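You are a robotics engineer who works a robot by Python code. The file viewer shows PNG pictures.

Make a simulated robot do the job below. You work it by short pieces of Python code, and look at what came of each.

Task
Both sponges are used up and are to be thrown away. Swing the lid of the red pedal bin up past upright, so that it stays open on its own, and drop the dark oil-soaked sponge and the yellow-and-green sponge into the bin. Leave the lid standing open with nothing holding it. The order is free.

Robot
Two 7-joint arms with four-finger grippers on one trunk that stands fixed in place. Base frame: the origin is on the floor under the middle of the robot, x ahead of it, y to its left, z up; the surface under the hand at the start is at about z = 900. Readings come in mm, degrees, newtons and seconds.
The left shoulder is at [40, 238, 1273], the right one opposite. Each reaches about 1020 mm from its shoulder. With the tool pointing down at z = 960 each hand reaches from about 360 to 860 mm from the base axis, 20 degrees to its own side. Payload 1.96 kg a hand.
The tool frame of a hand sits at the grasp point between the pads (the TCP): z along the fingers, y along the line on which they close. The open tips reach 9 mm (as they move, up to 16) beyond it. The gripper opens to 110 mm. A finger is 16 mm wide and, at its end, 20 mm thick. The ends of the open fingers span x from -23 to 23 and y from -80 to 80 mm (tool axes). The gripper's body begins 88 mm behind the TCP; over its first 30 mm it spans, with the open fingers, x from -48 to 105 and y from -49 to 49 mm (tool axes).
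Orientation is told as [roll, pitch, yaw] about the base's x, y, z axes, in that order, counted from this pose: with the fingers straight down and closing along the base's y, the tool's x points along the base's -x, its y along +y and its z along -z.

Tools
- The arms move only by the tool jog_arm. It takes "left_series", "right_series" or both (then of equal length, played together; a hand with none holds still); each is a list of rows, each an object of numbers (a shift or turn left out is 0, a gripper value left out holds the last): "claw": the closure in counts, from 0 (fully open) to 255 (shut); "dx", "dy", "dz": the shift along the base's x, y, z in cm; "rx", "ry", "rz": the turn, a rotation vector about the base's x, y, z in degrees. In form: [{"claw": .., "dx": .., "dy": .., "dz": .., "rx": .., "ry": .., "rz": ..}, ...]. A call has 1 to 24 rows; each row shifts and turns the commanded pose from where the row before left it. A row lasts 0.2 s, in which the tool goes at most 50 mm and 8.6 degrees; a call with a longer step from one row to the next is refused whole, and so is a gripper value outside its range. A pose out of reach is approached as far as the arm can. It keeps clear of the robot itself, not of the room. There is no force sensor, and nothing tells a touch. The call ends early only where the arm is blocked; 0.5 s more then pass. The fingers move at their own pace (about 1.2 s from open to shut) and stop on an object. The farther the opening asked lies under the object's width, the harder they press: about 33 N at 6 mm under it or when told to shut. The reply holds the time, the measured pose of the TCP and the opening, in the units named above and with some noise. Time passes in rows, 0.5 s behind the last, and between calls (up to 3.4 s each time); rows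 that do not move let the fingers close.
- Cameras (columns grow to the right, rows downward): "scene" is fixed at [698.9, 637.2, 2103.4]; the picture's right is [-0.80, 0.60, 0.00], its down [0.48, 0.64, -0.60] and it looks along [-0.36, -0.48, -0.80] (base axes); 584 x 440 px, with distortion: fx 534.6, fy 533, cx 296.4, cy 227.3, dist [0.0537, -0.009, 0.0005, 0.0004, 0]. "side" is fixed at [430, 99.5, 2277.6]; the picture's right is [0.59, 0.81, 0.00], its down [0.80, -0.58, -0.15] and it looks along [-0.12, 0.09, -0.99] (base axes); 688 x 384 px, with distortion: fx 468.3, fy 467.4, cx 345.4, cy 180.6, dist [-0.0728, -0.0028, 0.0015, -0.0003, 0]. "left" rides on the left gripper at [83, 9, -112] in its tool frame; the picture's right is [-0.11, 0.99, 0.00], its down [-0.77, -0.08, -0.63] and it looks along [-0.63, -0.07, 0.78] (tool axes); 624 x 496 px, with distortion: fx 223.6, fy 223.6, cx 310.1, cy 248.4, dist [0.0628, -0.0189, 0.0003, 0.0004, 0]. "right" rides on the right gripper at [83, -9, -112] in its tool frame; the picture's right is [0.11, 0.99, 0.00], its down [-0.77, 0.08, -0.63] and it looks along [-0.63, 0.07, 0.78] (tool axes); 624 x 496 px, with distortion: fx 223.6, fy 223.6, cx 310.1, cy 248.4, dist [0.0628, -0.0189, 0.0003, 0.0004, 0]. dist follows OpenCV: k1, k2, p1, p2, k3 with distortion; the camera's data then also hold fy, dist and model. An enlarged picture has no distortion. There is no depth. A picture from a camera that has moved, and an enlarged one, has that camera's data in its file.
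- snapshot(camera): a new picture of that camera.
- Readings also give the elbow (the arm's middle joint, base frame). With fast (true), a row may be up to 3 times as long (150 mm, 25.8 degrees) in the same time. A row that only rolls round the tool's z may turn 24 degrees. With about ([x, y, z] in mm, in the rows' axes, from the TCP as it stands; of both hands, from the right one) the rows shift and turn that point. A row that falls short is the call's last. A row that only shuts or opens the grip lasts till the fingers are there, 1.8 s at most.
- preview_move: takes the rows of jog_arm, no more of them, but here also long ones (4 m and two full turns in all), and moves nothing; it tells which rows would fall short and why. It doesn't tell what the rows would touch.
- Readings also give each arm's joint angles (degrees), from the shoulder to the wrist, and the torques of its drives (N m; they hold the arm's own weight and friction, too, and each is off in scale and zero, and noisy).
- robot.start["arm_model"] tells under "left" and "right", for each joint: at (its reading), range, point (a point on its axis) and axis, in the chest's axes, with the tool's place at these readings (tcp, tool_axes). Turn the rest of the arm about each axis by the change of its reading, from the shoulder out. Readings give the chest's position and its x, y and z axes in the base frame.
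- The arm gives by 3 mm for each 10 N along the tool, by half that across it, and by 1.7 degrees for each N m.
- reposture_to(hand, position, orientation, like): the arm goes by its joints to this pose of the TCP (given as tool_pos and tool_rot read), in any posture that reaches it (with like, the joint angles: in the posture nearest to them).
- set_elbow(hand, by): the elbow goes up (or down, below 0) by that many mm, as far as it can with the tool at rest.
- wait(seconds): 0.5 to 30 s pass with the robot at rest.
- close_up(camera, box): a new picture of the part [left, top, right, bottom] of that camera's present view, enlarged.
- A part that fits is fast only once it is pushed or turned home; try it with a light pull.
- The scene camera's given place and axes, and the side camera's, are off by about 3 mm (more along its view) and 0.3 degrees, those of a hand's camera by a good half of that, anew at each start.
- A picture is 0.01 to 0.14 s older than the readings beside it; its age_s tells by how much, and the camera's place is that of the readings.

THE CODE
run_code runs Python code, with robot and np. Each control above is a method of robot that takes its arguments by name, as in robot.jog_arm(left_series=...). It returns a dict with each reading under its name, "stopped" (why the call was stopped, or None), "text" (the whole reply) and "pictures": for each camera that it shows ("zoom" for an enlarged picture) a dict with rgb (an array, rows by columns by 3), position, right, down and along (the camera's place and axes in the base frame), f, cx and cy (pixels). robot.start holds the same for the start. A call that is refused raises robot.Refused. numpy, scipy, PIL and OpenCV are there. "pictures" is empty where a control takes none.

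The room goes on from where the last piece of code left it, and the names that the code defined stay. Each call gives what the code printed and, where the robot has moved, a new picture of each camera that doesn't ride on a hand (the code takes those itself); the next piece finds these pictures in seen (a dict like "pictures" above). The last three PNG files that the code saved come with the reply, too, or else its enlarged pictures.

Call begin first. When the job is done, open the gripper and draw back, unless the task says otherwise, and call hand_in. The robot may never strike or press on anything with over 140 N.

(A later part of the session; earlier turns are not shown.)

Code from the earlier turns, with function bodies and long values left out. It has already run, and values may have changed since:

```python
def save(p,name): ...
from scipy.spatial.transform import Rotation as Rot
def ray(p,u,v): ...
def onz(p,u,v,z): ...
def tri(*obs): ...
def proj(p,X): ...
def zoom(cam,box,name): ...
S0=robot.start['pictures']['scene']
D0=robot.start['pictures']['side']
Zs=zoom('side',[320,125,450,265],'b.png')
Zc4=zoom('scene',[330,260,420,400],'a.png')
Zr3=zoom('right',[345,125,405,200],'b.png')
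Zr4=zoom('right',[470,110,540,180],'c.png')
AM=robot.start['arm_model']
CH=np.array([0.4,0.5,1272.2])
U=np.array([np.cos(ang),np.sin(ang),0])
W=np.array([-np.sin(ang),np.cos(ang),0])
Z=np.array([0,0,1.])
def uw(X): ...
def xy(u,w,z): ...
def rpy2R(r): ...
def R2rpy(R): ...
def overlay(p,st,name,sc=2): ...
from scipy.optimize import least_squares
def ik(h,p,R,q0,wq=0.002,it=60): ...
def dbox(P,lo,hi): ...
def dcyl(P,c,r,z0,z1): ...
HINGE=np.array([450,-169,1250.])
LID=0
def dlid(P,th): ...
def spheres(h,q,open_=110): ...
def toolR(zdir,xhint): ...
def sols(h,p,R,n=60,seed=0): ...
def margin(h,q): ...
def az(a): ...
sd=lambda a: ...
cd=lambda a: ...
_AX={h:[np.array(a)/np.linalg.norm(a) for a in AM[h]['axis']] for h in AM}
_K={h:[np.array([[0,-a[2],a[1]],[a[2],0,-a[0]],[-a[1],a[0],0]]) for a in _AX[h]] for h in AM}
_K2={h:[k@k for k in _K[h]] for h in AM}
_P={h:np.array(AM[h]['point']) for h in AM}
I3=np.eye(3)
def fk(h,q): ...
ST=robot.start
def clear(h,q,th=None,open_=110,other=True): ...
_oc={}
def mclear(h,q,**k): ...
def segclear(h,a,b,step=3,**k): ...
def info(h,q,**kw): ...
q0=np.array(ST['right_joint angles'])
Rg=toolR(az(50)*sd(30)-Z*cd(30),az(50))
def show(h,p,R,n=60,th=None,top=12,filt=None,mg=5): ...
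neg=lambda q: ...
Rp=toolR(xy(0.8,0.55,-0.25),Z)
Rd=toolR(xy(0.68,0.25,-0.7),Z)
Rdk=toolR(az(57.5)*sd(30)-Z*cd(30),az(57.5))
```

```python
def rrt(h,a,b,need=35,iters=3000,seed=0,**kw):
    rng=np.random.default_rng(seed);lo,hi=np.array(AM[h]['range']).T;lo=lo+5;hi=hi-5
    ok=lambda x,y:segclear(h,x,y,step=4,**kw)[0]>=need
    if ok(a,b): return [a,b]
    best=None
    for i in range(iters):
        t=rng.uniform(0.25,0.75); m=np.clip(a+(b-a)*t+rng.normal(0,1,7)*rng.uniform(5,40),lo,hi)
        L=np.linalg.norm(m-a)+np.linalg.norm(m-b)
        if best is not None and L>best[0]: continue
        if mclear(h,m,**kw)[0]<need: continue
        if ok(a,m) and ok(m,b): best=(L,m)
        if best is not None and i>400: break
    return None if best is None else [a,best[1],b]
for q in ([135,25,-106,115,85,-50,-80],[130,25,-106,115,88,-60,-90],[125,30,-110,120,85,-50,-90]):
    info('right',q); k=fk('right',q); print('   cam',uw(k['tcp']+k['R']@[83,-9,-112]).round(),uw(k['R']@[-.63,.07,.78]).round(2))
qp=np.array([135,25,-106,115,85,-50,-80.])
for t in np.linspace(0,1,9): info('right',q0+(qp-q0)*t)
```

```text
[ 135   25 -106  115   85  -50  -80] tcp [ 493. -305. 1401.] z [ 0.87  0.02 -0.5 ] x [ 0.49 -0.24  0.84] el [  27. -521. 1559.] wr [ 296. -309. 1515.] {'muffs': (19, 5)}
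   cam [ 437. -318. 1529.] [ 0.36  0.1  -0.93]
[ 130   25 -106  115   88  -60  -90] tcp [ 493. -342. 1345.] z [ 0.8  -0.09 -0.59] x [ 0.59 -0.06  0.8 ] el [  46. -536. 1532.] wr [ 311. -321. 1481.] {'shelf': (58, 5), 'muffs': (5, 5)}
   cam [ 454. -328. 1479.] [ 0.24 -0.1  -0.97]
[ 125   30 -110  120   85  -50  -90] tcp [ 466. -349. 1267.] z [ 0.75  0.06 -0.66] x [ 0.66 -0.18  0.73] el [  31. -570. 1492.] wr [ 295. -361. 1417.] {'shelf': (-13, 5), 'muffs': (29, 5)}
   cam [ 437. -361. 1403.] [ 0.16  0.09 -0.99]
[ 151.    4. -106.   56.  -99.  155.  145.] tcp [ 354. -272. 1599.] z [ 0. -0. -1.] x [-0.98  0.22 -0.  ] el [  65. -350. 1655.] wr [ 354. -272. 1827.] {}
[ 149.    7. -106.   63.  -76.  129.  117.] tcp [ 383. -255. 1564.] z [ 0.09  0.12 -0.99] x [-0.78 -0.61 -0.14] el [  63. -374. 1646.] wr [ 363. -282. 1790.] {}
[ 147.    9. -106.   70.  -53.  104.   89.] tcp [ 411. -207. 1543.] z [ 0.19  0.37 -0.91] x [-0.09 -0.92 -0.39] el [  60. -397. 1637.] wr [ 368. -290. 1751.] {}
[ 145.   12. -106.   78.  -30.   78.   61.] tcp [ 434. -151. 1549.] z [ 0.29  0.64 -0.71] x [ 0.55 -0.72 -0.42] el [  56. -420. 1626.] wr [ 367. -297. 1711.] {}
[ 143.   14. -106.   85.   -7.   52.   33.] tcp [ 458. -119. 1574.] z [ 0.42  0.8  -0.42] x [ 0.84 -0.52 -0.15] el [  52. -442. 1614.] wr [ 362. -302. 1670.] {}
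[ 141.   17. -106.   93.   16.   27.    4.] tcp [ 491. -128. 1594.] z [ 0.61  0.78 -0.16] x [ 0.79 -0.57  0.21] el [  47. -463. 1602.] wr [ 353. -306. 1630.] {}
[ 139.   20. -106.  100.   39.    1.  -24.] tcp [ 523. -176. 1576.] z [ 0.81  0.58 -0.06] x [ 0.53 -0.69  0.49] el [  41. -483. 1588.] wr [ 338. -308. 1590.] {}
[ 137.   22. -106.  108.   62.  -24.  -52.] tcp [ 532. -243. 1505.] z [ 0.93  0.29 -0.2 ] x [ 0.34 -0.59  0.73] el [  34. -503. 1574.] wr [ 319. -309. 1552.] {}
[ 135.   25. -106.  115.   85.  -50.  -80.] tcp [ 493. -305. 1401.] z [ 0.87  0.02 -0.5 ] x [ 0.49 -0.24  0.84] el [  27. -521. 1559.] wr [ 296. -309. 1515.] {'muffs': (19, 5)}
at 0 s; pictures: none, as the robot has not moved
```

```python
def campose(k,h):
    s=1 if h=='left' else -1
    R=k['R']; return dict(position=k['tcp']+R@[83,9*s,-112],right=R@[-0.11*s,0.99,0],down=R@[-0.77,-0.08*s,-0.63],along=R@[-0.63,-0.07*s,0.78],f=223.6,cx=310.1,cy=248.4)
def cost(q):
    k=fk('right',q);t=uw(k['tcp']);c=campose(k,'right');px=proj(c,[xy(450,-169,1250)])[0]
    m=mclear('right',q,th=110)[0]
    return np.r_[(t-[215,-300,1330])/[10,20,30],(px-[310,110])/[40,15],max(0,25-margin('right',q))/2,max(0,70-m)/5,(q-qp)/60]
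r=least_squares(cost,[125,50,-120,120,85,-60,-80],diff_step=1e-3); qp2=r.x; info('right',qp2,th=110); print(proj(campose(fk('right',qp2),'right'),[xy(450,-169,1250),xy(450,-200,1500),xy(450,96,1255)]))
for t in np.linspace(0,1,9): info('right',q0+(qp2-q0)*t)
```

```text
[ 146.   54. -109.  129.  149.  -61.  -87.] tcp [ 239. -342. 1365.] z [ 0.54  0.35 -0.77] x [ 0.67 -0.73  0.13] el [-186. -585. 1503.] wr [ 117. -423. 1539.] {'lid': (62, 5)}
[[ 219.61626287  127.12338129]
 [-139.5099599    65.83874086]
 [ 174.40400488  203.77598289]]
[ 151.    4. -106.   56.  -99.  155.  145.] tcp [ 354. -272. 1599.] z [ 0. -0. -1.] x [-0.98  0.22 -0.  ] el [  65. -350. 1655.] wr [ 354. -272. 1827.] {}
[ 150.   10. -107.   65.  -68.  128.  116.] tcp [ 355. -251. 1583.] z [ 0.08  0.25 -0.97] x [-0.75 -0.62 -0.22] el [  38. -390. 1650.] wr [ 336. -307. 1803.] {}
[ 149.   16. -107.   74.  -37.  101.   87.] tcp [ 356. -202. 1596.] z [ 0.18  0.6  -0.78] x [-0.03 -0.79 -0.61] el [   9. -428. 1641.] wr [ 315. -338. 1774.] {}
[ 149.   23. -107.   83.   -6.   74.   58.] tcp [ 356. -167. 1649.] z [ 0.29  0.87 -0.4 ] x [ 0.57 -0.5  -0.66] el [ -21. -463. 1627.] wr [ 289. -365. 1741.] {}
[ 148.   29. -108.   92.   25.   47.   29.] tcp [ 369. -187. 1708.] z [0.48 0.88 0.01] x [ 0.81 -0.43 -0.41] el [ -53. -495. 1609.] wr [ 261. -387. 1704.] {}
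[ 148.   35. -108.  101.   56.   20.    0.] tcp [ 395. -257. 1714.] z [0.73 0.65 0.21] x [ 0.68 -0.69 -0.25] el [ -86. -524. 1588.] wr [ 229. -405. 1666.] {}
[ 147.   41. -109.  110.   87.   -7.  -29.] tcp [ 405. -332. 1634.] z [0.93 0.37 0.04] x [ 0.37 -0.91 -0.16] el [-119. -549. 1562.] wr [ 194. -417. 1625.] {}
[ 146.   48. -109.  119.  118.  -34.  -58.] tcp [ 358. -363. 1495.] z [ 0.89  0.26 -0.38] x [ 0.3  -0.95  0.05] el [-152. -569. 1534.] wr [ 156. -423. 1582.] {}
[ 146.   54. -109.  129.  149.  -61.  -87.] tcp [ 239. -342. 1365.] z [ 0.54  0.35 -0.77] x [ 0.67 -0.73  0.13] el [-186. -585. 1503.] wr [ 117. -423. 1539.] {}
at 0 s; pictures: none, as the robot has not moved
```

```python
def upd(r):
    global ST
    ST=r
    if r.get('stopped'): print('STOPPED',r['stopped'])
    return r
def Q(h): return np.array(ST[h+'_joint angles'],float)
def pose(h): return np.array(ST[h+'_tool_pos'],float),rpy2R(ST[h+'_tool_rot'])
def rep(h):
    p,R=pose(h); print(h,'t',ST['time_s'],'tcp',uw(p).round(1),'z',uw(R[:,2]).round(2),'x',uw(R[:,0]).round(2),'grip',ST[h+'_grip_width'],'q',Q(h).round(),'el',uw(ST[h+'_elbow']).round(),{a:b for a,b in clear(h,Q(h),open_=ST[h+'_grip_width']).items() if b[0]<60})
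def goq(h,q):
    k=fk(h,q); upd(robot.reposture_to(hand=h,position=[float(v) for v in k['tcp']],orientation=[float(v) for v in R2rpy(k['R'])],like=[float(v) for v in q])); rep(h)
def snap(cam,name=None):
    p=robot.snapshot(camera=cam)['pictures'][cam]
    if name: save(p,name)
    return p
qa,e=ik('right',xy(235,-335,1420),toolR(xy(0.8,0.4,-0.4),Z),[135,55,-115,125,125,-55,-110]); print(e); info('right',qa,th=110)
print(segclear('right',q0,qa))
if e<1e-3 and segclear('right',q0,qa)[0]>50:
    for t in (0.33,0.66,1): goq('right',q0+(qa-q0)*t)
    R1=snap('right','a.png')
```

```text
4.843086840462372e-06
[ 137.   65.  -96.  137.  125.  -42. -151.] tcp [ 235. -335. 1420.] z [ 0.82  0.41 -0.41] x [0.37 0.18 0.91] el [-232. -611. 1430.] wr [  49. -428. 1513.] {}
(79, 'other', 5)
right t 2.8 tcp [ 322.7 -194.8 1607.8] z [ 0.17  0.78 -0.61] x [ 0.7  -0.53 -0.48] grip 110.2 q [ 145.   24. -100.   82.  -27.   90.   50.] el [ -12. -484. 1609.] {}
Traceback (most recent call last):
  File "code14", line 20, in <module>
    for t in (0.33,0.66,1): goq('right',q0+(qa-q0)*t)
                            ~~~^^^^^^^^^^^^^^^^^^^^^^
  File "code14", line 12, in goq
    k=fk(h,q); upd(robot.reposture_to(hand=h,position=[float(v) for v in k['tcp']],orientation=[float(v) for v in R2rpy(k['R'])],like=[float(v) for v in q])); rep(h)
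                   ~~~~~~~~~~~~~~~~~~^^^^^^^^^^^^^^^^^^^^^^^^^^^^^^^^^^^^^^^^^^^^^^^^^^^^^^^^^^^^^^^^^^^^^^^^^^^^^^^^^^^^^^^^^^^^^^^^^^^^^^^^^^^^^^^^^^^^^^^
Refused: it found no way there; nothing moved
at 3 s; pictures: scene, side
```

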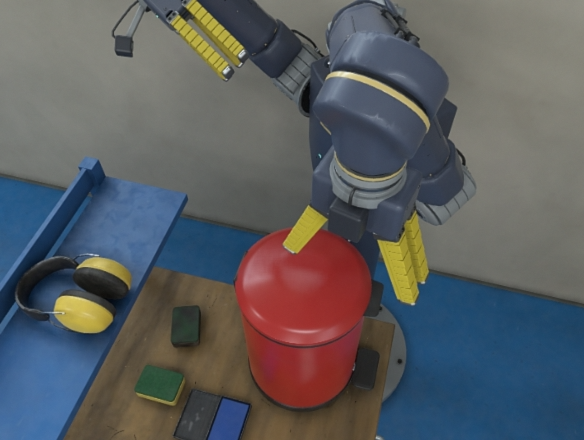

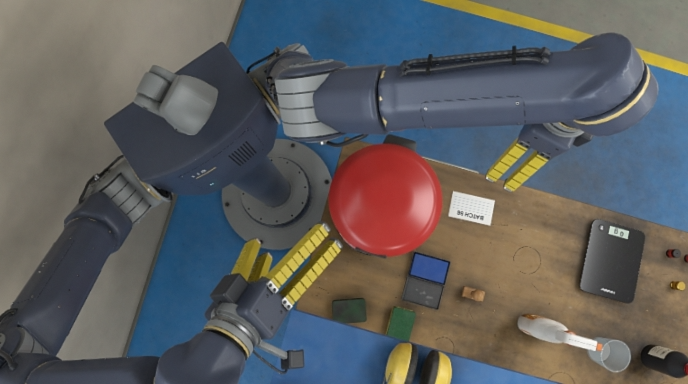

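```python
qc=Q('right')
for t in np.linspace(0,1,7): info('right',qc+(qa-qc)*t)
for t in (1,0.85,0.7,0.3,0.2):
    try:
        goq('right',qc+(qa-qc)*t); print('ok',t); break
    except robot.Refused as e: print(t,e)
```

```text
[ 145.   24. -100.   82.  -27.   90.   50.] tcp [ 323. -196. 1607.] z [ 0.17  0.78 -0.61] x [ 0.7  -0.53 -0.48] el [ -13. -484. 1608.] wr [ 284. -373. 1745.] {}
[143.  31. -99.  92.  -2.  68.  16.] tcp [ 306. -182. 1657.] z [ 0.24  0.94 -0.24] x [ 0.96 -0.26 -0.06] el [ -46. -519. 1587.] wr [ 251. -397. 1712.] {}
[142.  38. -98. 101.  24.  46. -17.] tcp [ 301. -205. 1700.] z [0.38 0.92 0.11] x [ 0.84 -0.39  0.38] el [ -82. -548. 1561.] wr [ 214. -414. 1676.] {}
[141.  45. -98. 110.  49.  24. -51.] tcp [ 310. -255. 1705.] z [0.59 0.75 0.3 ] x [ 0.49 -0.62  0.61] el [-118. -573. 1532.] wr [ 175. -427. 1638.] {}
[140.  51. -97. 119.  75.   2. -84.] tcp [ 317. -308. 1652.] z [0.8  0.55 0.24] x [ 0.19 -0.61  0.77] el [-156. -591. 1500.] wr [ 134. -433. 1598.] {}
[ 139.   58.  -96.  128.  100.  -20. -118.] tcp [ 299. -338. 1547.] z [ 0.91  0.42 -0.04] x [ 0.18 -0.31  0.93] el [-194. -604. 1466.] wr [  92. -434. 1556.] {}
[ 137.   65.  -96.  137.  125.  -42. -151.] tcp [ 235. -335. 1420.] z [ 0.82  0.41 -0.41] x [0.37 0.18 0.91] el [-232. -611. 1430.] wr [  49. -428. 1513.] {}
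right t 8.1 tcp [ 234.4 -334.1 1420.4] z [ 0.82  0.41 -0.41] x [0.36 0.18 0.91] grip 110.2 q [ 136.   65.  -94.  137.  124.  -42. -150.] el [-231. -611. 1428.] {}
ok 1
at 8 s; pictures: scene, side
```

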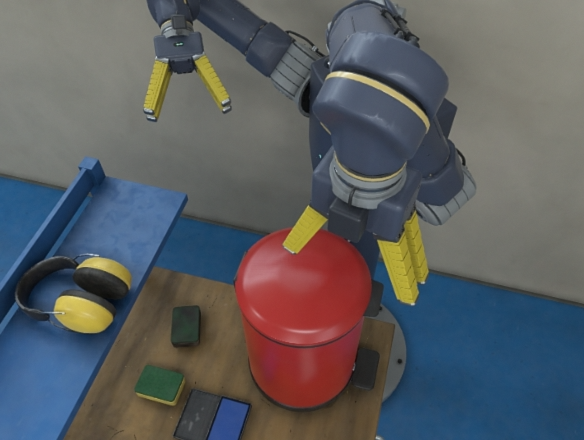

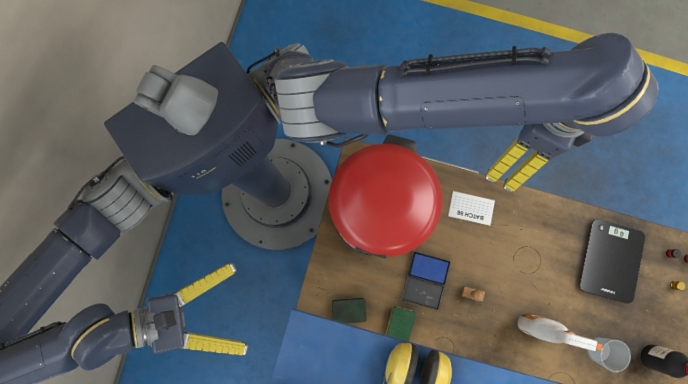

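```python
R1=snap('right','a.png')
def lidpose(th,rad=262,lag=0,hinge=HINGE,off=5):
    d=W*cd(th)+Z*sd(th); n=-W*sd(th)+Z*cd(th)
    p=xy(*hinge)+d*rad+n*off
    a=th-lag; return p,toolR(-(W*cd(a)+Z*sd(a)),-U)
for th,lag in ((0,0),(50,0),(100,0),(100,15)):
    print(th,lag); p,R=lidpose(th,lag=lag)
    for q in sorted(sols('left',p,R,50),key=lambda q:-margin('left',q))[:7]: print('  ',q.round(),round(margin('left',q)),uw(fk('left',q)['pts'][3]).round(),{a:b for a,b in clear('left',q,th=th,open_=20).items() if b[0]<50})
```

```text
0 0
50 0
   [ 116.   64.  -49.  122.  -93.  116. -105.] 22 [ 561.  359. 1384.] {'lid': (0, 5)}
   [ 102.   56.  -29.  122. -107.  133. -109.] 22 [ 593.  299. 1356.] {'lid': (0, 5)}
   [  -7.  114.   57.  122.  -68.   86. -111.] 22 [ 452.  450. 1473.] {'lid': (0, 5)}
   [  97.   50.  -19.  122. -120.  149. -115.] 15 [ 608.  249. 1341.] {'lid': (0, 5)}
   [  97.   49.  -18.  122. -121.  151. -116.] 13 [ 609.  245. 1340.] {'lid': (0, 5)}
   [  97.   48.  -17.  122. -124.  154. -118.] 10 [ 611.  238. 1338.] {'lid': (0, 5)}
   [ 161.   68. -107.  122.  -74.   92. -109.] 9 [ 480.  436. 1451.] {'lid': (0, 5)}
100 0
   [ 146.   14. -112.   71. -100.  150. -152.] 14 [ 429.   69. 1626.] {'lid': (0, 5)}
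   [ 156.    7. -135.   71.  -74.  134. -154.] 12 [ 358.   67. 1666.] {'lid': (0, 5)}
   [ 145.   14. -110.   71. -103.  152. -153.] 12 [ 434.   68. 1622.] {'lid': (0, 5)}
   [ 143.   15. -106.   71. -109.  157. -155.] 7 [ 445.   65. 1612.] {'lid': (0, 5)}
   [ 141.   16. -102.   71. -150. -163.  169.] 1 [ 455.   62. 1604.] {'lid': (0, 5)}
   [ 160.    2. -146.   71.  -63.  129. -158.] 1 [ 319.   56. 1679.] {'lid': (0, 5)}
   [ 141.   16. -102.   71. -117.  163. -158.] 1 [ 455.   62. 1604.] {'lid': (0, 5)}
100 15
   [ 138.   24.  -93.   80. -100.  137. -130.] 27 [ 490.  108. 1583.] {'lid': (0, 5)}
   [ 133.   23.  -83.   80. -113.  147. -134.] 17 [ 509.   92. 1559.] {'lid': (0, 5)}
   [ 160.   14. -135.   80.  -58.  110. -138.] 10 [ 363.  129. 1674.] {'lid': (0, 5)}
   [ 129.   23.  -76.   80. -125.  157. -140.] 7 [ 520.   78. 1541.] {'lid': (0, 5)}
   [ 128.   22.  -75.   80. -128.  160. -142.] 4 [ 522.   74. 1537.] {'lid': (0, 5)}
   [ 127.   22.  -74.   80. -130.  161. -142.] 3 [ 523.   73. 1536.] {'lid': (0, 5)}
   [ 165.    9. -146.   80. -160. -106.  102.] 1 [ 319.  117. 1690.] {'lid': (0, 5)}
at 8 s; pictures: a.png
```

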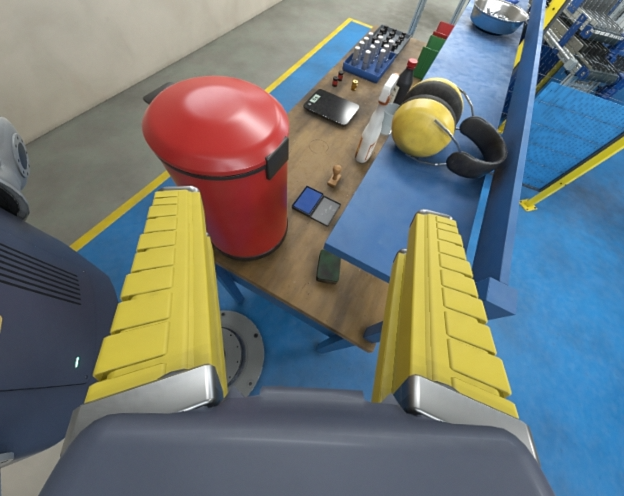

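```python
Zr6=zoom('right',[130,65,310,200],'a.png')
Zr7=zoom('right',[230,120,310,190],'b.png')
print(ST['right_tool_pos'])
for th,lag in ((0,0),(0,-15),(0,-25),(10,0),(20,0)):
  for yaw in (0,-20,20):
    p,R=lidpose(th,lag=lag); n=-W*sd(th)+Z*cd(th); R=Rot.from_rotvec(n*np.radians(yaw)).as_matrix()@R
    print(th,lag,yaw,'dist',np.linalg.norm(p-228*R[:,2]-[40,238,1273]).round())
    for q in sorted(sols('left',p,R,40),key=lambda q:-margin('left',q))[:3]: print('  ',q.round(),round(margin('left',q)),uw(fk('left',q)['pts'][3]).round(),{a:b for a,b in clear('left',q,th=th,open_=20).items() if b[0]<50})
```

```text
a.png (497, 624, 3)
b.png (497, 624, 3)
[389.8, -121.0, 1420.4]
0 0 0 dist 315.0
0 0 -20 dist 379.0
   [ 39. 118. -63. 134.   5.  66. 126.] 10 [ 344.  548. 1421.] {'bin': (-5, 5), 'lid': (-4, 5)}
   [ -19.   51.   52.  134.  -59.   79. -154.] 10 [ 349.  490. 1024.] {'bin': (-5, 5), 'lid': (-4, 5)}
   [143.  25. 122. 134.  -5. 139.  29.] 10 [ 502.  179. 1575.] {'bin': (-5, 5), 'lid': (-4, 5)}
0 0 20 dist 243.0
0 -15 0 dist 314.0
0 -15 -20 dist 376.0
   [ 27. 127. -51. 135.   3.  63. 130.] 9 [ 329.  511. 1504.] {'bin': (0, 5), 'lid': (-9, 5)}
   [ -31.   63.   62.  135.  -60.   80. -153.] 9 [ 367.  534. 1115.] {'bin': (0, 5), 'lid': (-9, 5)}
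   [ -14.   58.   54.  135.  -69.   90. -147.] 9 [ 390.  492. 1061.] {'bin': (0, 5), 'lid': (-9, 5)}
0 -15 20 dist 243.0
0 -25 0 dist 315.0
0 -25 -20 dist 373.0
   [  -6.   61.   51.  135.  -77.   99. -144.] 9 [ 424.  481. 1083.] {'bin': (3, 5), 'lid': (-13, 5)}
   [141.   7. 110. 135.   1. 132.  34.] 9 [ 456.   59. 1602.] {'bin': (3, 5), 'lid': (-13, 5)}
   [  20.   48.   45.  135.  -94.  126. -141.] 9 [ 480.  366. 1018.] {'bin': (3, 5), 'lid': (-13, 5)}
0 -25 20 dist 249.0
10 0 0 dist 318.0
10 0 -20 dist 381.0
   [ 34. 126. -50. 134.   4.  66. 140.] 10 [ 316.  531. 1480.] {'bin': (16, 5), 'lid': (-4, 5)}
   [ -36.   67.   67.  134.  -50.   72. -150.] 10 [ 374.  542. 1147.] {'bin': (16, 5), 'lid': (-4, 5)}
   [  -8.   59.   53.  134.  -64.   85. -138.] 10 [ 413.  480. 1068.] {'bin': (16, 5), 'lid': (-4, 5)}
10 0 20 dist 246.0
20 0 0 dist 335.0
   [ 164.  108. -110.  141.  -77.   78. -111.] 3 [ 425.  516. 1163.] {'lid': (0, 5)}
   [  78.  116.  -50.  141.  -43.   46. -136.] 3 [ 301.  587. 1329.] {'lid': (0, 5)}
   [   5.   68.   57.  141.  -83.   88. -109.] 3 [ 459.  479. 1134.] {'lid': (0, 5)}
20 0 -20 dist 396.0
   [   9.   68.   43.  131.  -68.   90. -127.] 13 [ 471.  469. 1137.] {'lid': (-4, 5)}
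   [  20.   63.   38.  131.  -74.   98. -124.] 13 [ 494.  430. 1110.] {'lid': (-4, 5)}
   [151.   3. 111. 131. -14. 151.  41.] 13 [ 386.   67. 1652.] {'lid': (-4, 5)}
20 0 20 dist 268.0
at 8 s; pictures: a.png, b.png
```

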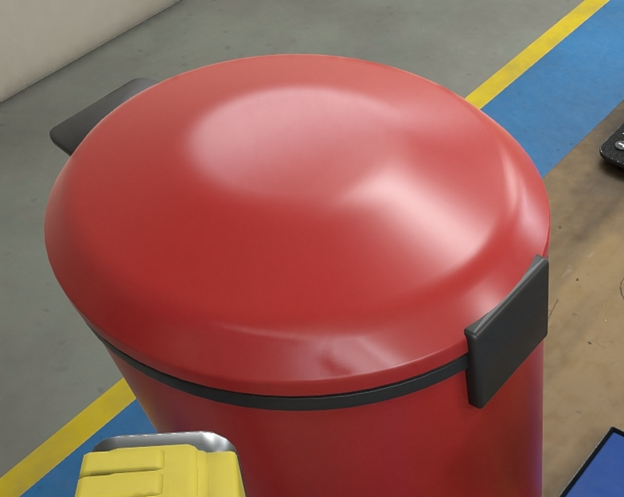

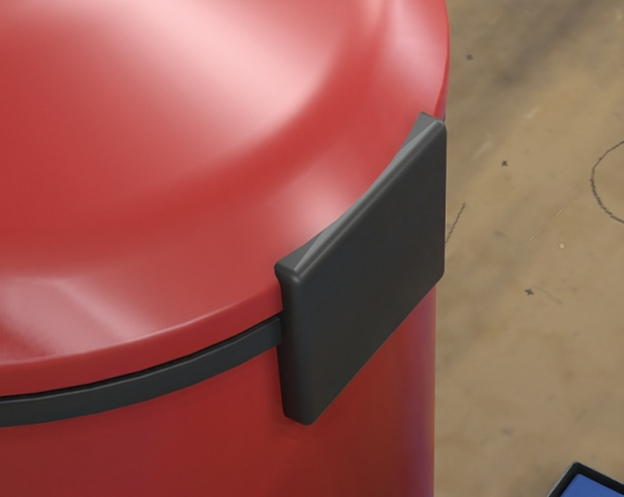

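```python
def T(*o):
    X,e=tri(*o); return uw(X).round(1),e
print('top near',T((Zr7,297,277),(Zr3,258,192)))
print('top far',T((Zr7,444,124),(Zr3,251,410)))
print('bot near',T((Zr7,310,424),(Zr3,226,143)))
print('bot far',T((Zr7,443,275),(Zr3,221,353)))
print('top near inner',T((Zr7,276,266),(Zr3,277,188)))
print('tab near',T((Zr6,48,133),(Zr4,413,152),(Zc4,321,76),(Zs,351,24)))
print('tab far',T((Zr6,138,76),(Zr4,314,415),(Zc4,302,179),(Zs,430,43)))
# lid rim lower edge (red/black border)
for z in (1236,1240,1244,1248):
    P=np.array([uw(onz(Zr6,*uv,z)) for uv in [(100,333),(160,372),(220,389),(290,397),(360,390),(420,374),(462,355)]])
    A=np.c_[2*P[:,:2],np.ones(len(P))];s=np.linalg.lstsq(A,(P[:,:2]**2).sum(1),rcond=None)[0];print(z,s[:2],np.sqrt(s[2]+s[0]**2+s[1]**2))
for z in (1245,1250,1255):
    P=np.array([uw(onz(Zs,*uv,z)) for uv in [(191,205),(499,200),(345,51),(345,359),(240,90),(455,100),(450,315)]])
    A=np.c_[2*P[:,:2],np.ones(len(P))];s=np.linalg.lstsq(A,(P[:,:2]**2).sum(1),rcond=None)[0];print(z,s[:2],np.sqrt(s[2]+s[0]**2+s[1]**2))
def lp(th,rad=262,lag=0,yaw=-15,off=3,du=10):
    p,R=lidpose(th,rad,lag,off=off); n=-W*sd(th)+Z*cd(th)
    return p+U*du,Rot.from_rotvec(n*np.radians(yaw)).as_matrix()@R
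p,R=lp(0,rad=330)
ss=sols('left',p,R,100)
for q in sorted(ss,key=lambda q:q[0]): 
    if margin('left',q)>8: print('  ',q.round(),round(margin('left',q)),uw(fk('left',q)['pts'][3]).round(),{a:b for a,b in clear('left',q,th=0,open_=20).items() if b[0]<50})
```

```text
top near (array([ 415.7, -171.7, 1261.7]), [1.2, 1.2])
top far (array([ 482.6, -171.1, 1260.5]), [1.2, 1.2])
bot near (array([ 414.7, -172.6, 1215. ]), [1.3, 1.3])
bot far (array([ 482.8, -171.8, 1212.9]), [1.7, 1.7])
top near inner (array([ 414.6, -166.7, 1263. ]), [1.2, 1.2])
tab near (array([ 416. ,   96.3, 1255.8]), [1.7, 2.3, 1.6, 3.1])
tab far (array([ 483.5,   98.6, 1255.4]), [2.6, 1.7, 2.4, 2.9])
1236 [459.15051288 -33.06682928] 128.08452359961208
1240 [455.33154148 -37.33190462] 126.39864635578165
1244 [451.51257007 -41.59697996] 124.71276911194576
1248 [447.69359867 -45.86205529] 123.02689186811259
1245 [453.01679672 -44.54833237] 126.0499788860588
1250 [452.76527756 -45.22469085] 125.43962648006216
1255 [452.5137584  -45.90104933] 124.82927407406899
   [ -29.   48.   66.  130.  -57.   88. -160.] 12 [ 296.  513. 1025.] {}
   [ -22.   46.   65.  130.  -62.   92. -156.] 14 [ 310.  489. 1000.] {}
   [  -2.   39.   64.  130.  -76.  109. -148.] 14 [365. 398. 945.] {}
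   [   2.  135.  -65.  130. -110. -102.  -37.] 12 [ 382.  426. 1567.] {}
   [  11.   34.   66.  130.  -86.  124. -145.] 14 [409. 328. 930.] {}
   [ 13. 132. -66. 130.   7.  94.  91.] 14 [ 352.  471. 1541.] {}
   [  16.   32.   67.  130.  -90.  129. -145.] 14 [425. 302. 930.] {}
   [  27.   28.   69.  130. -103.  146. -147.] 14 [466. 239. 943.] {'table': (12, 0)}
   [ 28. 128. -70. 130.   5.  85. 106.] 14 [ 318.  521. 1496.] {}
   [  31.   27.   70.  130. -108.  154. -150.] 10 [480. 218. 951.] {'table': (-3, 0)}
   [  35.  127.  -71.  130. -130.  -81.  -21.] 14 [ 305.  538. 1474.] {}
   [ 36. 126. -72. 130.   3.  81. 113.] 14 [ 304.  541. 1470.] {}
   [ 37. 126. -72. 130.   3.  80. 115.] 14 [ 301.  544. 1465.] {}
   [ 42. 125. -74. 130.   1.  79. 118.] 14 [ 295.  553. 1451.] {}
   [ 45. 125. -75. 130.   0.  78. 121.] 14 [ 290.  560. 1440.] {}
   [  54.  124.  -78.  130. -141.  -75.   -9.] 14 [ 278.  575. 1407.] {}
   [  54.  124.  -78.  130. -141.  -75.   -9.] 14 [ 278.  576. 1405.] {}
   [ 72. 122. -86. 130. -11.  71. 143.] 14 [ 262.  595. 1339.] {}
   [ 140.   29.  112.  130.  -70. -155.  -37.] 9 [ 522.  204. 1549.] {}
   [147.  31. 113. 130. -12. 143.  26.] 14 [ 501.  239. 1567.] {}
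   [ 150.   33.  114.  130.  -84. -137.  -43.] 14 [ 489.  259. 1574.] {}
   [ 151.  132. -114.  130.  -57.   87. -161.] 11 [ 295.  515. 1027.] {}
   [ 155.  133. -115.  130.  -60.   90. -158.] 14 [ 303.  502. 1013.] {}
   [ 158.   36.  115.  130.  -91. -127.  -43.] 12 [ 462.  301. 1584.] {}
at 8 s; pictures: none, as the robot has not moved
```

```python
HINGE=np.array([450,-168,1250.])
def track(h,poses,q,ths=None,verbose=False,need=30,open_=20):
    lo,hi=np.array(AM[h]['range']).T; out=[]
    for i,(p,R) in enumerate(poses):
        qp_=q.copy()
        def c(x):
            k=fk(h,x); m=np.minimum(x-lo,hi-x)
            return np.r_[(k['tcp']-p)*2,np.degrees(Rot.from_matrix(R@k['R'].T).as_rotvec())*4,(x-qp_)*0.02,np.maximum(0,30-m)*0.05]
        r=least_squares(c,np.clip(q,lo+1.1,hi-1.1),bounds=(lo+1,hi-1),max_nfev=30); q=r.x; out.append((q,np.abs(r.fun[:6]).max()))
    return out
def sched(th): return dict(yaw=np.interp(th,[0,20,60],[-15,-15,0]),du=np.interp(th,[0,20,60],[10,10,0]),lag=np.interp(th,[0,50,105],[0,0,12]))
ths=np.arange(0,106,7.5)
for qs in ([147,31,113,130,-12,143,26],[158,36,115,130,-91,-127,-43],[45,125,-75,130,0,78,121],[-2,39,64,130,-76,109,-148],[155,133,-115,130,-60,90,-158],[54,124,-78,130,-141,-75,-9]):
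    o=track('left',[lp(t,**sched(t)) for t in ths],np.array(qs,float)); print(qs)
    for t,(q,e) in list(zip(ths,o))[::2]: print('   ',t,q.round(),round(e,1),round(margin('left',q)),uw(fk('left',q)['pts'][3]).round(),{a:b for a,b in clear('left',q,th=t,open_=20).items() if b[0]<50 and b[1]<5})
```

```text
[147, 31, 113, 130, -12, 143, 26]
    0.0 [143.  25. 121. 135.  -1. 139.  29.] 0.0 9 [ 503.  186. 1573.] {}
    15.0 [152.   9. 113. 134.  -2. 141.  45.] 0.0 10 [ 408.  112. 1648.] {}
    30.0 [157.  -7. 109. 130.  -1. 142.  63.] 0.0 13 [ 304.   33. 1677.] {}
    45.0 [161. -22. 109. 123.   3. 138.  85.] 0.0 1 [ 210.  -33. 1668.] {'trunk': (35, 0)}
    60.0 [169. -22. 127. 110.   5. 130. 113.] 29.9 1 [ 170.   -8. 1681.] {'trunk': (39, 0)}
    75.0 [169. -22. 141.  94.  -4. 131. 133.] 40.6 1 [ 171.  -16. 1678.] {'trunk': (39, 0)}
    90.0 [165. -22. 146.  82.  -8. 138. 140.] 52.4 1 [ 193.  -36. 1668.] {'trunk': (38, 0)}
    105.0 [153. -22. 146.  63. -28. 163. 132.] 69.8 1 [ 255.  -83. 1633.] {'trunk': (29, 0)}
[158, 36, 115, 130, -91, -127, -43]
    0.0 [ 146.   27.  122.  135.  -78. -134.  -46.] 0.0 9 [ 497.  202. 1579.] {}
    15.0 [ 153.    9.  113.  134.  -74. -139.  -26.] 0.0 10 [ 406.  117. 1650.] {}
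    30.0 [ 158.   -7.  110.  130.  -72. -140.   -7.] 0.0 12 [ 301.   38. 1680.] {}
    45.0 [ 161.  -22.  109.  123.  -72. -138.   10.] 0.0 1 [ 210.  -33. 1668.] {'trunk': (35, 0)}
    60.0 [ 169.  -22.  127.  110.  -82. -130.   26.] 29.9 1 [ 170.   -8. 1681.] {'trunk': (39, 0)}
    75.0 [ 169.  -22.  141.   94.  -89. -131.   48.] 40.6 1 [ 171.  -16. 1678.] {'trunk': (39, 0)}
    90.0 [ 165.  -22.  146.   82.  -84. -138.   65.] 52.4 1 [ 193.  -36. 1668.] {'trunk': (38, 0)}
    105.0 [ 153.  -22.  146.   63.  -62. -163.   99.] 69.8 1 [ 255.  -83. 1633.] {'trunk': (29, 0)}
[45, 125, -75, 130, 0, 78, 121]
    0.0 [ 43. 118. -67. 135.   9.  62. 127.] 0.0 9 [ 333.  554. 1415.] {}
    15.0 [ 34. 130. -45. 134.   6.  61. 148.] 0.0 10 [ 293.  524. 1506.] {}
    30.0 [ 24. 146. -29. 130.   7.  65. 159.] 0.0 1 [ 241.  445. 1610.] {}
    45.0 [ 21. 146. -14. 123.   0.  68. 171.] 37.2 1 [ 256.  424. 1623.] {}
    60.0 [ 13. 146.  -1. 115.  -3.  71. 171.] 88.0 1 [ 290.  391. 1637.] {}
    75.0 [  0. 146.  15. 104. -12.  82. 171.] 131.0 1 [ 350.  335. 1644.] {}
    90.0 [-15. 146.  34.  92. -26.  93. 171.] 175.6 1 [ 419.  271. 1629.] {}
    105.0 [-24. 146.  44.  90. -27.  86. 171.] 196.4 1 [ 458.  236. 1609.] {}
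[-2, 39, 64, 130, -76, 109, -148]
    0.0 [   4.   37.   54.  135.  -80.  100. -141.] 0.0 9 [388. 367. 938.] {}
    15.0 [  13.   57.   47.  134.  -78.   98. -126.] 0.0 10 [ 469.  425. 1061.] {}
    30.0 [  18.   83.   34.  130.  -69.   86. -118.] 0.0 14 [ 477.  492. 1251.] {}
    45.0 [   7.  111.   38.  123.  -58.   79. -119.] 0.0 21 [ 429.  483. 1451.] {}
    60.0 [  -6.  126.   52.  114.  -62.   88. -116.] 0.0 21 [ 426.  404. 1552.] {}
    75.0 [ -23.  137.   70.  101.  -74.  106. -118.] 0.0 10 [ 463.  294. 1586.] {}
    90.0 [ -40.  146.   90.   91.  -92.  126. -120.] 18.6 1 [ 509.  186. 1566.] {}
    105.0 [ -44.  146.   90.   92.  -85.  109. -111.] 90.8 1 [ 524.  175. 1550.] {}
[155, 133, -115, 130, -60, 90, -158]
    0.0 [ 149.  125. -123.  135.  -53.   69. -157.] 0.0 9 [ 325.  527. 1064.] {}
    15.0 [ 141.  109. -105.  134.  -54.   71. -140.] 0.0 10 [ 387.  544. 1177.] {}
    30.0 [ 141.   93.  -93.  130.  -63.   80. -122.] 0.0 14 [ 454.  512. 1276.] {}
    45.0 [ 141.   76.  -86.  123.  -74.   95. -111.] 0.0 21 [ 504.  444. 1384.] {}
    60.0 [ 141.   59.  -84.  114.  -84.  109. -109.] 0.0 29 [ 524.  355. 1475.] {}
    75.0 [ 141.   44.  -87.  101.  -90.  121. -115.] 0.0 29 [ 520.  261. 1537.] {}
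    90.0 [ 141.   31.  -93.   87.  -95.  132. -126.] 0.0 29 [ 497.  166. 1580.] {}
    105.0 [ 144.   16. -108.   72.  -93.  138. -140.] 0.0 26 [ 443.   74. 1616.] {}
[54, 124, -78, 130, -141, -75, -9]
    0.0 [  44.  118.  -67.  135. -139.  -61.  -19.] 0.0 9 [ 332.  556. 1412.] {}
    15.0 [  33.  130.  -45.  134. -141.  -62.    0.] 0.0 10 [ 293.  521. 1509.] {}
    30.0 [  29.  140.  -26.  130. -147.  -61.   24.] 0.0 7 [ 257.  480. 1574.] {}
    45.0 [  23.  146.   -7.  123. -157.  -64.   50.] 0.0 1 [ 245.  429. 1622.] {}
    60.0 [  11.  146.   13.  112. -163.  -75.   73.] 22.5 1 [ 292.  381. 1642.] {}
    75.0 [  -8.  146.   37.   97. -163.  -97.   98.] 35.7 1 [ 381.  299. 1643.] {}
    90.0 [ -52.  146.  105.   86. -163. -151.  171.] 55.8 1 [ 547.  158. 1518.] {}
    105.0 [ -41.  146.   74.   82. -163. -113.  130.] 135.7 1 [ 518.  181. 1556.] {}
at 8 s; pictures: none, as the robot has not moved
```

```python
def lp(th,rad=255,lag=0,yaw=-15,off=3,du=10):
    d=W*cd(th)+Z*sd(th); n=-W*sd(th)+Z*cd(th)
    p=xy(*HINGE)+d*rad+n*off+U*du; a=th-lag
    R=toolR(-(W*cd(a)+Z*sd(a)),U)
    return p,Rot.from_rotvec(n*np.radians(yaw)).as_matrix()@R
p,R=lp(0,rad=345,du=34)
o=track('left',[(p,R)],np.array([135,118,-110,130,-40,60,15.])); qL=o[0][0]; info('left',qL,open_=40)
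o=track('left',[lp(t,**sched(t)) for t in ths],qL)
for t,(q,e) in list(zip(ths,o))[::2]: print('   ',t,q.round(),round(e,1),round(margin('left',q)),uw(fk('left',q)['pts'][3]).round(),{a:b for a,b in clear('left',q,th=t,open_=20).items() if b[0]<50 and b[1]<5})
qc=Q('left')
for t in np.linspace(0,1,11): info('left',qc+(qL-qc)*t)
```

```text
[ 127.  125. -108.  124.  -42.   80.    1.] tcp [ 484.  177. 1253.] z [-0.26 -0.97 -0.  ] x [ 0.97 -0.26 -0.  ] el [ 274.  573. 1128.] wr [ 543.  397. 1253.] {}
    0.0 [ 128.  118. -115.  135.  -37.   58.    9.] 0.0 9 [ 317.  567. 1149.] {}
    15.0 [125. 108. -95. 134. -48.  65.  35.] 0.0 10 [ 375.  557. 1211.] {}
    30.0 [129.  93. -83. 130. -63.  78.  59.] 0.0 14 [ 452.  513. 1281.] {}
    45.0 [137.  76. -82. 124. -75.  95.  70.] 0.0 20 [ 509.  440. 1379.] {}
    60.0 [141.  59. -84. 115. -84. 108.  72.] 0.0 29 [ 525.  355. 1473.] {}
    75.0 [141.  45. -87. 102. -89. 120.  66.] 0.0 29 [ 521.  263. 1535.] {}
    90.0 [141.  31. -93.  89. -94. 131.  55.] 0.0 29 [ 499.  170. 1578.] {}
    105.0 [ 143.   17. -107.   74.  -94.  138.   42.] 0.0 26 [ 450.   78. 1612.] {}
[155. -10. 114.  62. -31. 149.  94.] tcp [ 607.   52. 1599.] z [ 0. -0. -1.] x [-0.98  0.22 -0.  ] el [ 307.    2. 1665.] wr [ 607.   52. 1827.] {'trunk': (64, 0)}
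[152.   3.  92.  68. -32. 142.  84.] tcp [ 603.  289. 1553.] z [-0.12  0.02 -0.99] x [-0.99 -0.06  0.12] el [ 378.   83. 1660.] wr [ 631.  284. 1779.] {}
[149.  17.  70.  74. -34. 135.  75.] tcp [ 499.  467. 1503.] z [-0.32 -0.01 -0.95] x [-0.9  -0.32  0.31] el [ 435.  164. 1634.] wr [ 572.  469. 1719.] {}
[146.  30.  48.  81. -35. 129.  66.] tcp [ 344.  550. 1486.] z [-0.52 -0.12 -0.84] x [-0.68 -0.53  0.5 ] el [ 475.  243. 1593.] wr [ 463.  577. 1678.] {}
[144.  44.  25.  87. -36. 122.  57.] tcp [ 206.  536. 1515.] z [-0.67 -0.3  -0.68] x [-0.37 -0.66  0.65] el [ 498.  316. 1540.] wr [ 358.  603. 1671.] {}
[141.  57.   3.  93. -37. 115.  47.] tcp [ 142.  454. 1574.] z [-0.71 -0.5  -0.5 ] x [-0.02 -0.7   0.72] el [ 505.  383. 1478.] wr [ 303.  567. 1689.] {}
[138.  71. -19.  99. -38. 108.  38.] tcp [ 171.  348. 1622.] z [-0.65 -0.68 -0.34] x [ 0.32 -0.65  0.69] el [ 496.  442. 1410.] wr [ 320.  503. 1700.] {}
[135.  84. -41. 106. -39. 101.  29.] tcp [ 273.  259. 1619.] z [-0.54 -0.81 -0.22] x [ 0.6  -0.55  0.58] el [ 469.  493. 1337.] wr [ 395.  445. 1671.] {}
[133.  98. -64. 112. -40.  94.  20.] tcp [ 393.  207. 1545.] z [-0.42 -0.9  -0.15] x [ 0.8  -0.44  0.41] el [ 423.  534. 1263.] wr [ 488.  411. 1579.] {}
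[130. 111. -86. 118. -41.  87.  10.] tcp [ 475.  187. 1410.] z [-0.33 -0.94 -0.09] x [ 0.92 -0.34  0.21] el [ 358.  562. 1192.] wr [ 549.  402. 1430.] {}
[ 127.  125. -108.  124.  -42.   80.    1.] tcp [ 484.  177. 1253.] z [-0.26 -0.97 -0.  ] x [ 0.97 -0.26 -0.  ] el [ 274.  573. 1128.] wr [ 543.  397. 1253.] {}
at 8 s; pictures: none, as the robot has not moved
```

```python
for t in (0.2,0.4,0.6,0.8,1.0):
    q=qc+(qL-qc)*t
    goq('left',q)
    if np.abs(Q('left')-q).max()>15: print('deviates'); break
L1=snap('left','a.png')
```

```text
left t 10.3 tcp [ 498.1  467.7 1501.9] z [-0.32 -0.01 -0.95] x [-0.9  -0.33  0.3 ] grip 109.9 q [150.  16.  70.  75. -33. 135.  76.] el [ 432.  164. 1636.] {}
left t 12.7 tcp [ 205.2  536.6 1514. ] z [-0.67 -0.29 -0.68] x [-0.37 -0.66  0.65] grip 109.9 q [142.  46.  24.  87. -34. 122.  54.] el [ 503.  323. 1529.] {}
left t 14.4 tcp [ 171.3  347.7 1622.1] z [-0.65 -0.68 -0.34] x [ 0.32 -0.65  0.69] grip 109.9 q [138.  37.  20.  99. -73. 126.  69.] el [ 508.  255. 1552.] {}
deviates
at 14 s; pictures: scene, side, a.png
```

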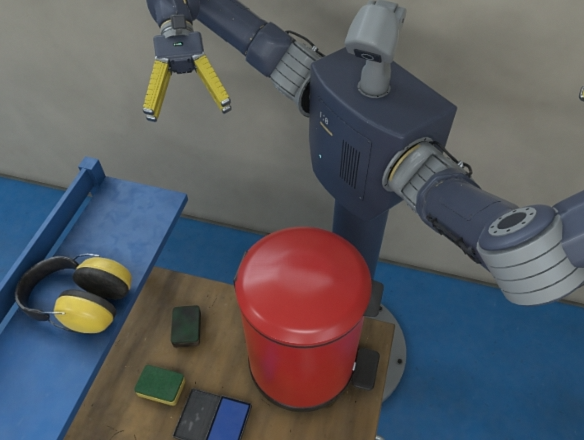

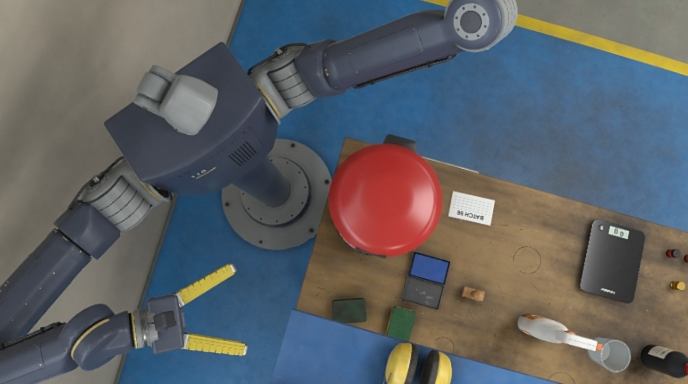

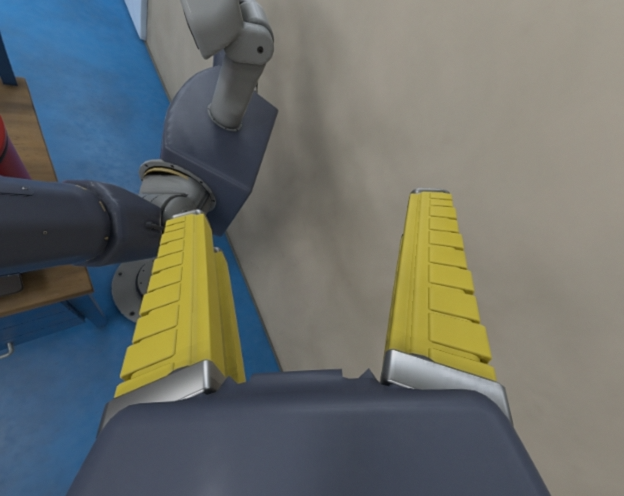

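```python
r=upd(robot.set_elbow(hand='left',by=-140)); print(r['text'][:300]); rep('left')
def rows_to(p0,R0,p1,R1,step=30,astep=6,claw=None):
    rv=Rot.from_matrix(R1@R0.T).as_rotvec(degrees=True); d=p1-p0
    n=max(1,int(np.ceil(max(np.linalg.norm(d)/step,np.linalg.norm(rv)/astep))))
    row=dict(dx=d[0]/n/10,dy=d[1]/n/10,dz=d[2]/n/10,rx=rv[0]/n,ry=rv[1]/n,rz=rv[2]/n); row={k:float(v) for k,v in row.items()}
    if claw is not None: row['claw']=claw
    return [dict(row) for _ in range(n)]
p0,R0_=pose('left'); k=fk('left',qc+(qL-qc)*0.8)
rows=rows_to(p0,R0_,k['tcp'],k['R']); print(len(rows)); r=robot.preview_move(left_series=rows); print(r['text']); print(r.keys())
```

```text
time_s: 16.3
left_tool_pos: [-77.2, 380.1, 1621.9]
left_tool_rot: [61.6, 43.7, 153.5]
left_grip_width: 109.9
left_joint angles: [137.1, 69.9, -17.3, 99.4, -38.5, 108.2, 38.8]
left_joint torques: [1.21, -19.97, -6.05, -3.02, -0.51, -1.3, -0.08]
left_elbow: [122.4, 650.0, 1409.8]
right_tool_pos: [390.
left t 16.3 tcp [ 171.4  348.  1621.9] z [-0.65 -0.68 -0.34] x [ 0.31 -0.65  0.69] grip 109.9 q [137.  70. -17.  99. -38. 108.  39.] el [ 494.  439. 1410.] {}
10
every row is in reach
dict_keys(['stopped', 'text', 'every row is in reach', 'pictures'])
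at 16 s; pictures: scene, side
```

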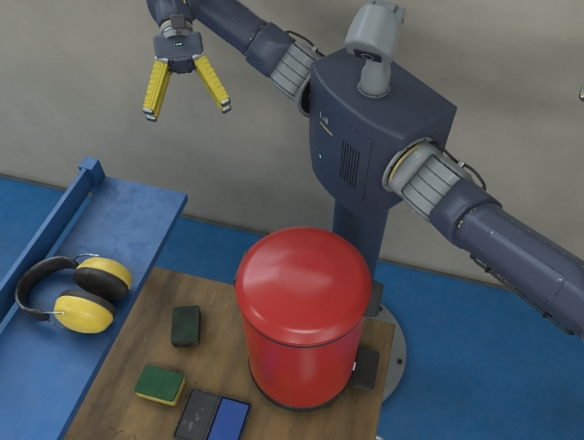

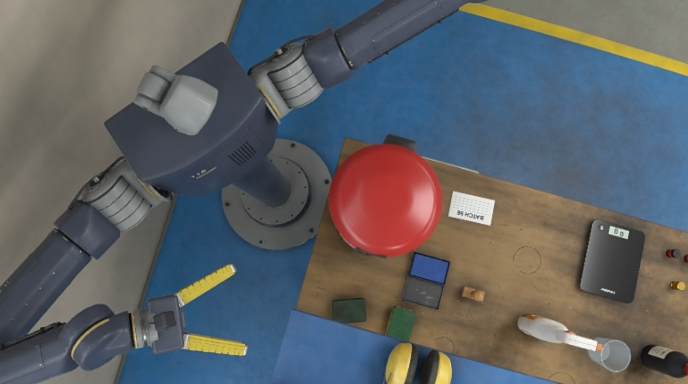

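```python
def jog(h,rows):
    for i in range(0,len(rows),24):
        r=upd(robot.jog_arm(**{h+'_series':rows[i:i+24]}))
        extra=[l for l in r['text'].split('\n') if not any(l.startswith(k) for k in ('time_s','left_','right_','chest','at '))]
        if extra: print(extra)
        if r.get('stopped'): break
    rep(h); return r
def move(h,p,R=None,step=30,astep=6,claw=None):
    p0,R0=pose(h); R=R0 if R is None else R
    rows=rows_to(p0,R0,np.array(p,float),R,step,astep,claw)
    pv=robot.preview_move(**{h+'_series':rows[:24]})['text']
    if 'every row is in reach' not in pv: print('PREVIEW',pv); return None
    return jog(h,rows)
move('left',k['tcp'],k['R'])
```

```text
["left joints allow a turn about the tool's z of: [190.0, -230.0]"]
left t 18.8 tcp [ 391.7  208.6 1544.2] z [-0.42 -0.89 -0.15] x [ 0.8  -0.44  0.4 ] grip 109.9 q [100. 103. -38. 112. -33.  93.  11.] el [ 380.  558. 1286.] {}
at 19 s; pictures: scene, side
```

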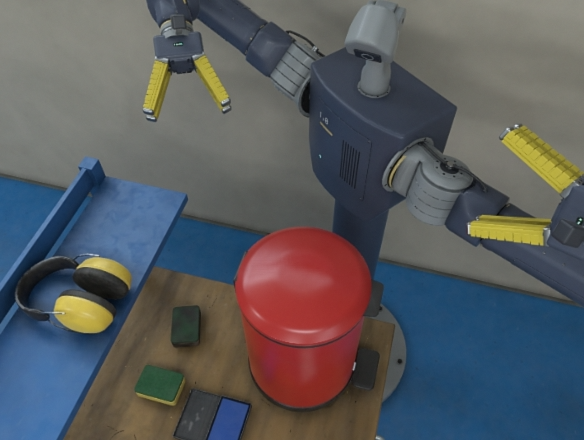

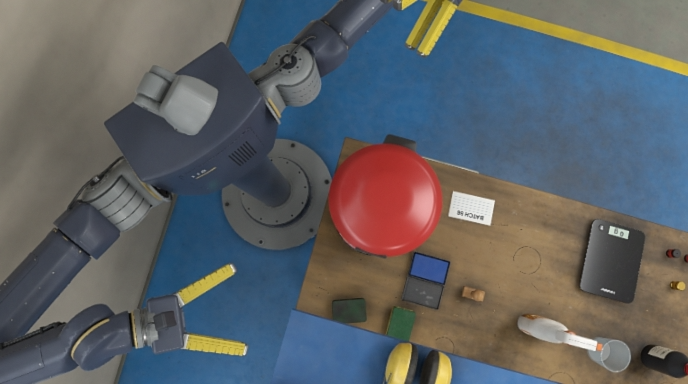

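```python
p,R=lp(0,rad=345,du=34)
move('left',p+Z*120,R)
move('left',p,R,claw=170)
upd(robot.jog_arm(left_series=[{'claw':170}])); rep('left')
L1=snap('left','a.png'); R2=snap('right','b.png')
```

```text
["left joints allow a turn about the tool's z of: [210.0, -260.0]"]
left t 20.7 tcp [ 484.   176.1 1373.9] z [-0.26 -0.97  0.  ] x [ 0.97 -0.26  0.  ] grip 109.9 q [ 96. 118. -76. 122. -22.  74.  -1.] el [ 283.  597. 1261.] {}
["left joints allow a turn about the tool's z of: [190.0, -320.0]"]
left t 22.0 tcp [ 484.6  175.5 1253. ] z [-0.26 -0.97  0.  ] x [ 0.97 -0.26  0.  ] grip 37.7 q [ 97. 121. -96. 124. -25.  75. -20.] el [ 263.  600. 1243.] {}
left t 22.3 tcp [ 484.8  175.5 1253.3] z [-0.26 -0.97 -0.  ] x [ 0.97 -0.26  0.  ] grip 37.7 q [ 97. 121. -96. 124. -25.  75. -19.] el [ 263.  600. 1243.] {}
at 22 s; pictures: scene, side, a.png, b.png
```

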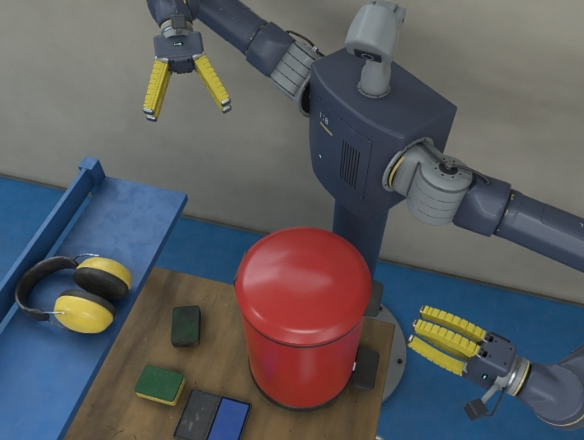

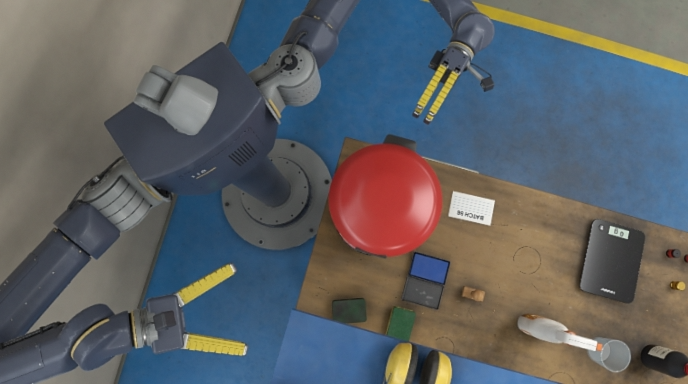

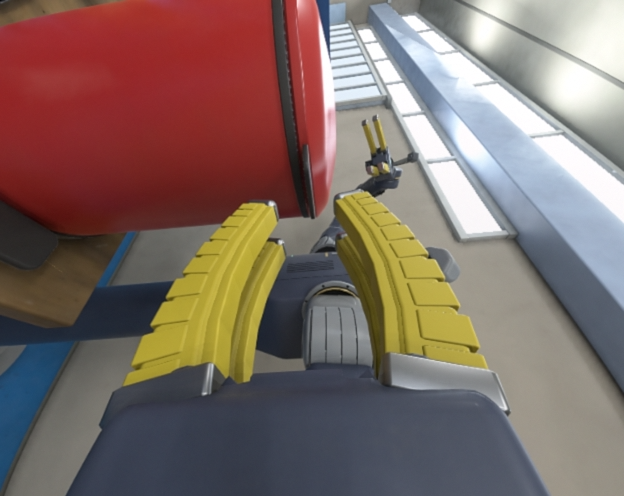

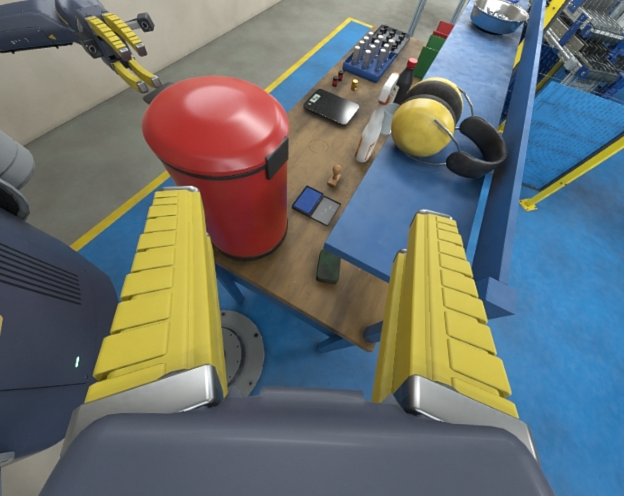

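```python
Zl6=zoom('left',[235,125,375,245],'a.png')
Zs6=zoom('side',[365,95,455,165],'b.png')
Zc6=zoom('scene',[355,275,455,365],'c.png')
def path_rows(p0,R0,poses,step=20,astep=5):
    rows=[]
    for p,R in poses:
        rows+=rows_to(p0,R0,p,R,step,astep); p0,R0=p,R
    return rows
poses=[lp(t,rad=265,**sched(t)) for t in np.arange(0,106,7)]
rows=path_rows(*pose('left'),poses,1000,100); print(len(rows)); print(robot.preview_move(left_series=rows)['text'])
```

```text
a.png (497, 624, 3)
b.png (382, 688, 3)
c.png (443, 584, 3)
16
every row is in reach
at 22 s; pictures: scene, side, a.png, b.png, c.png
```

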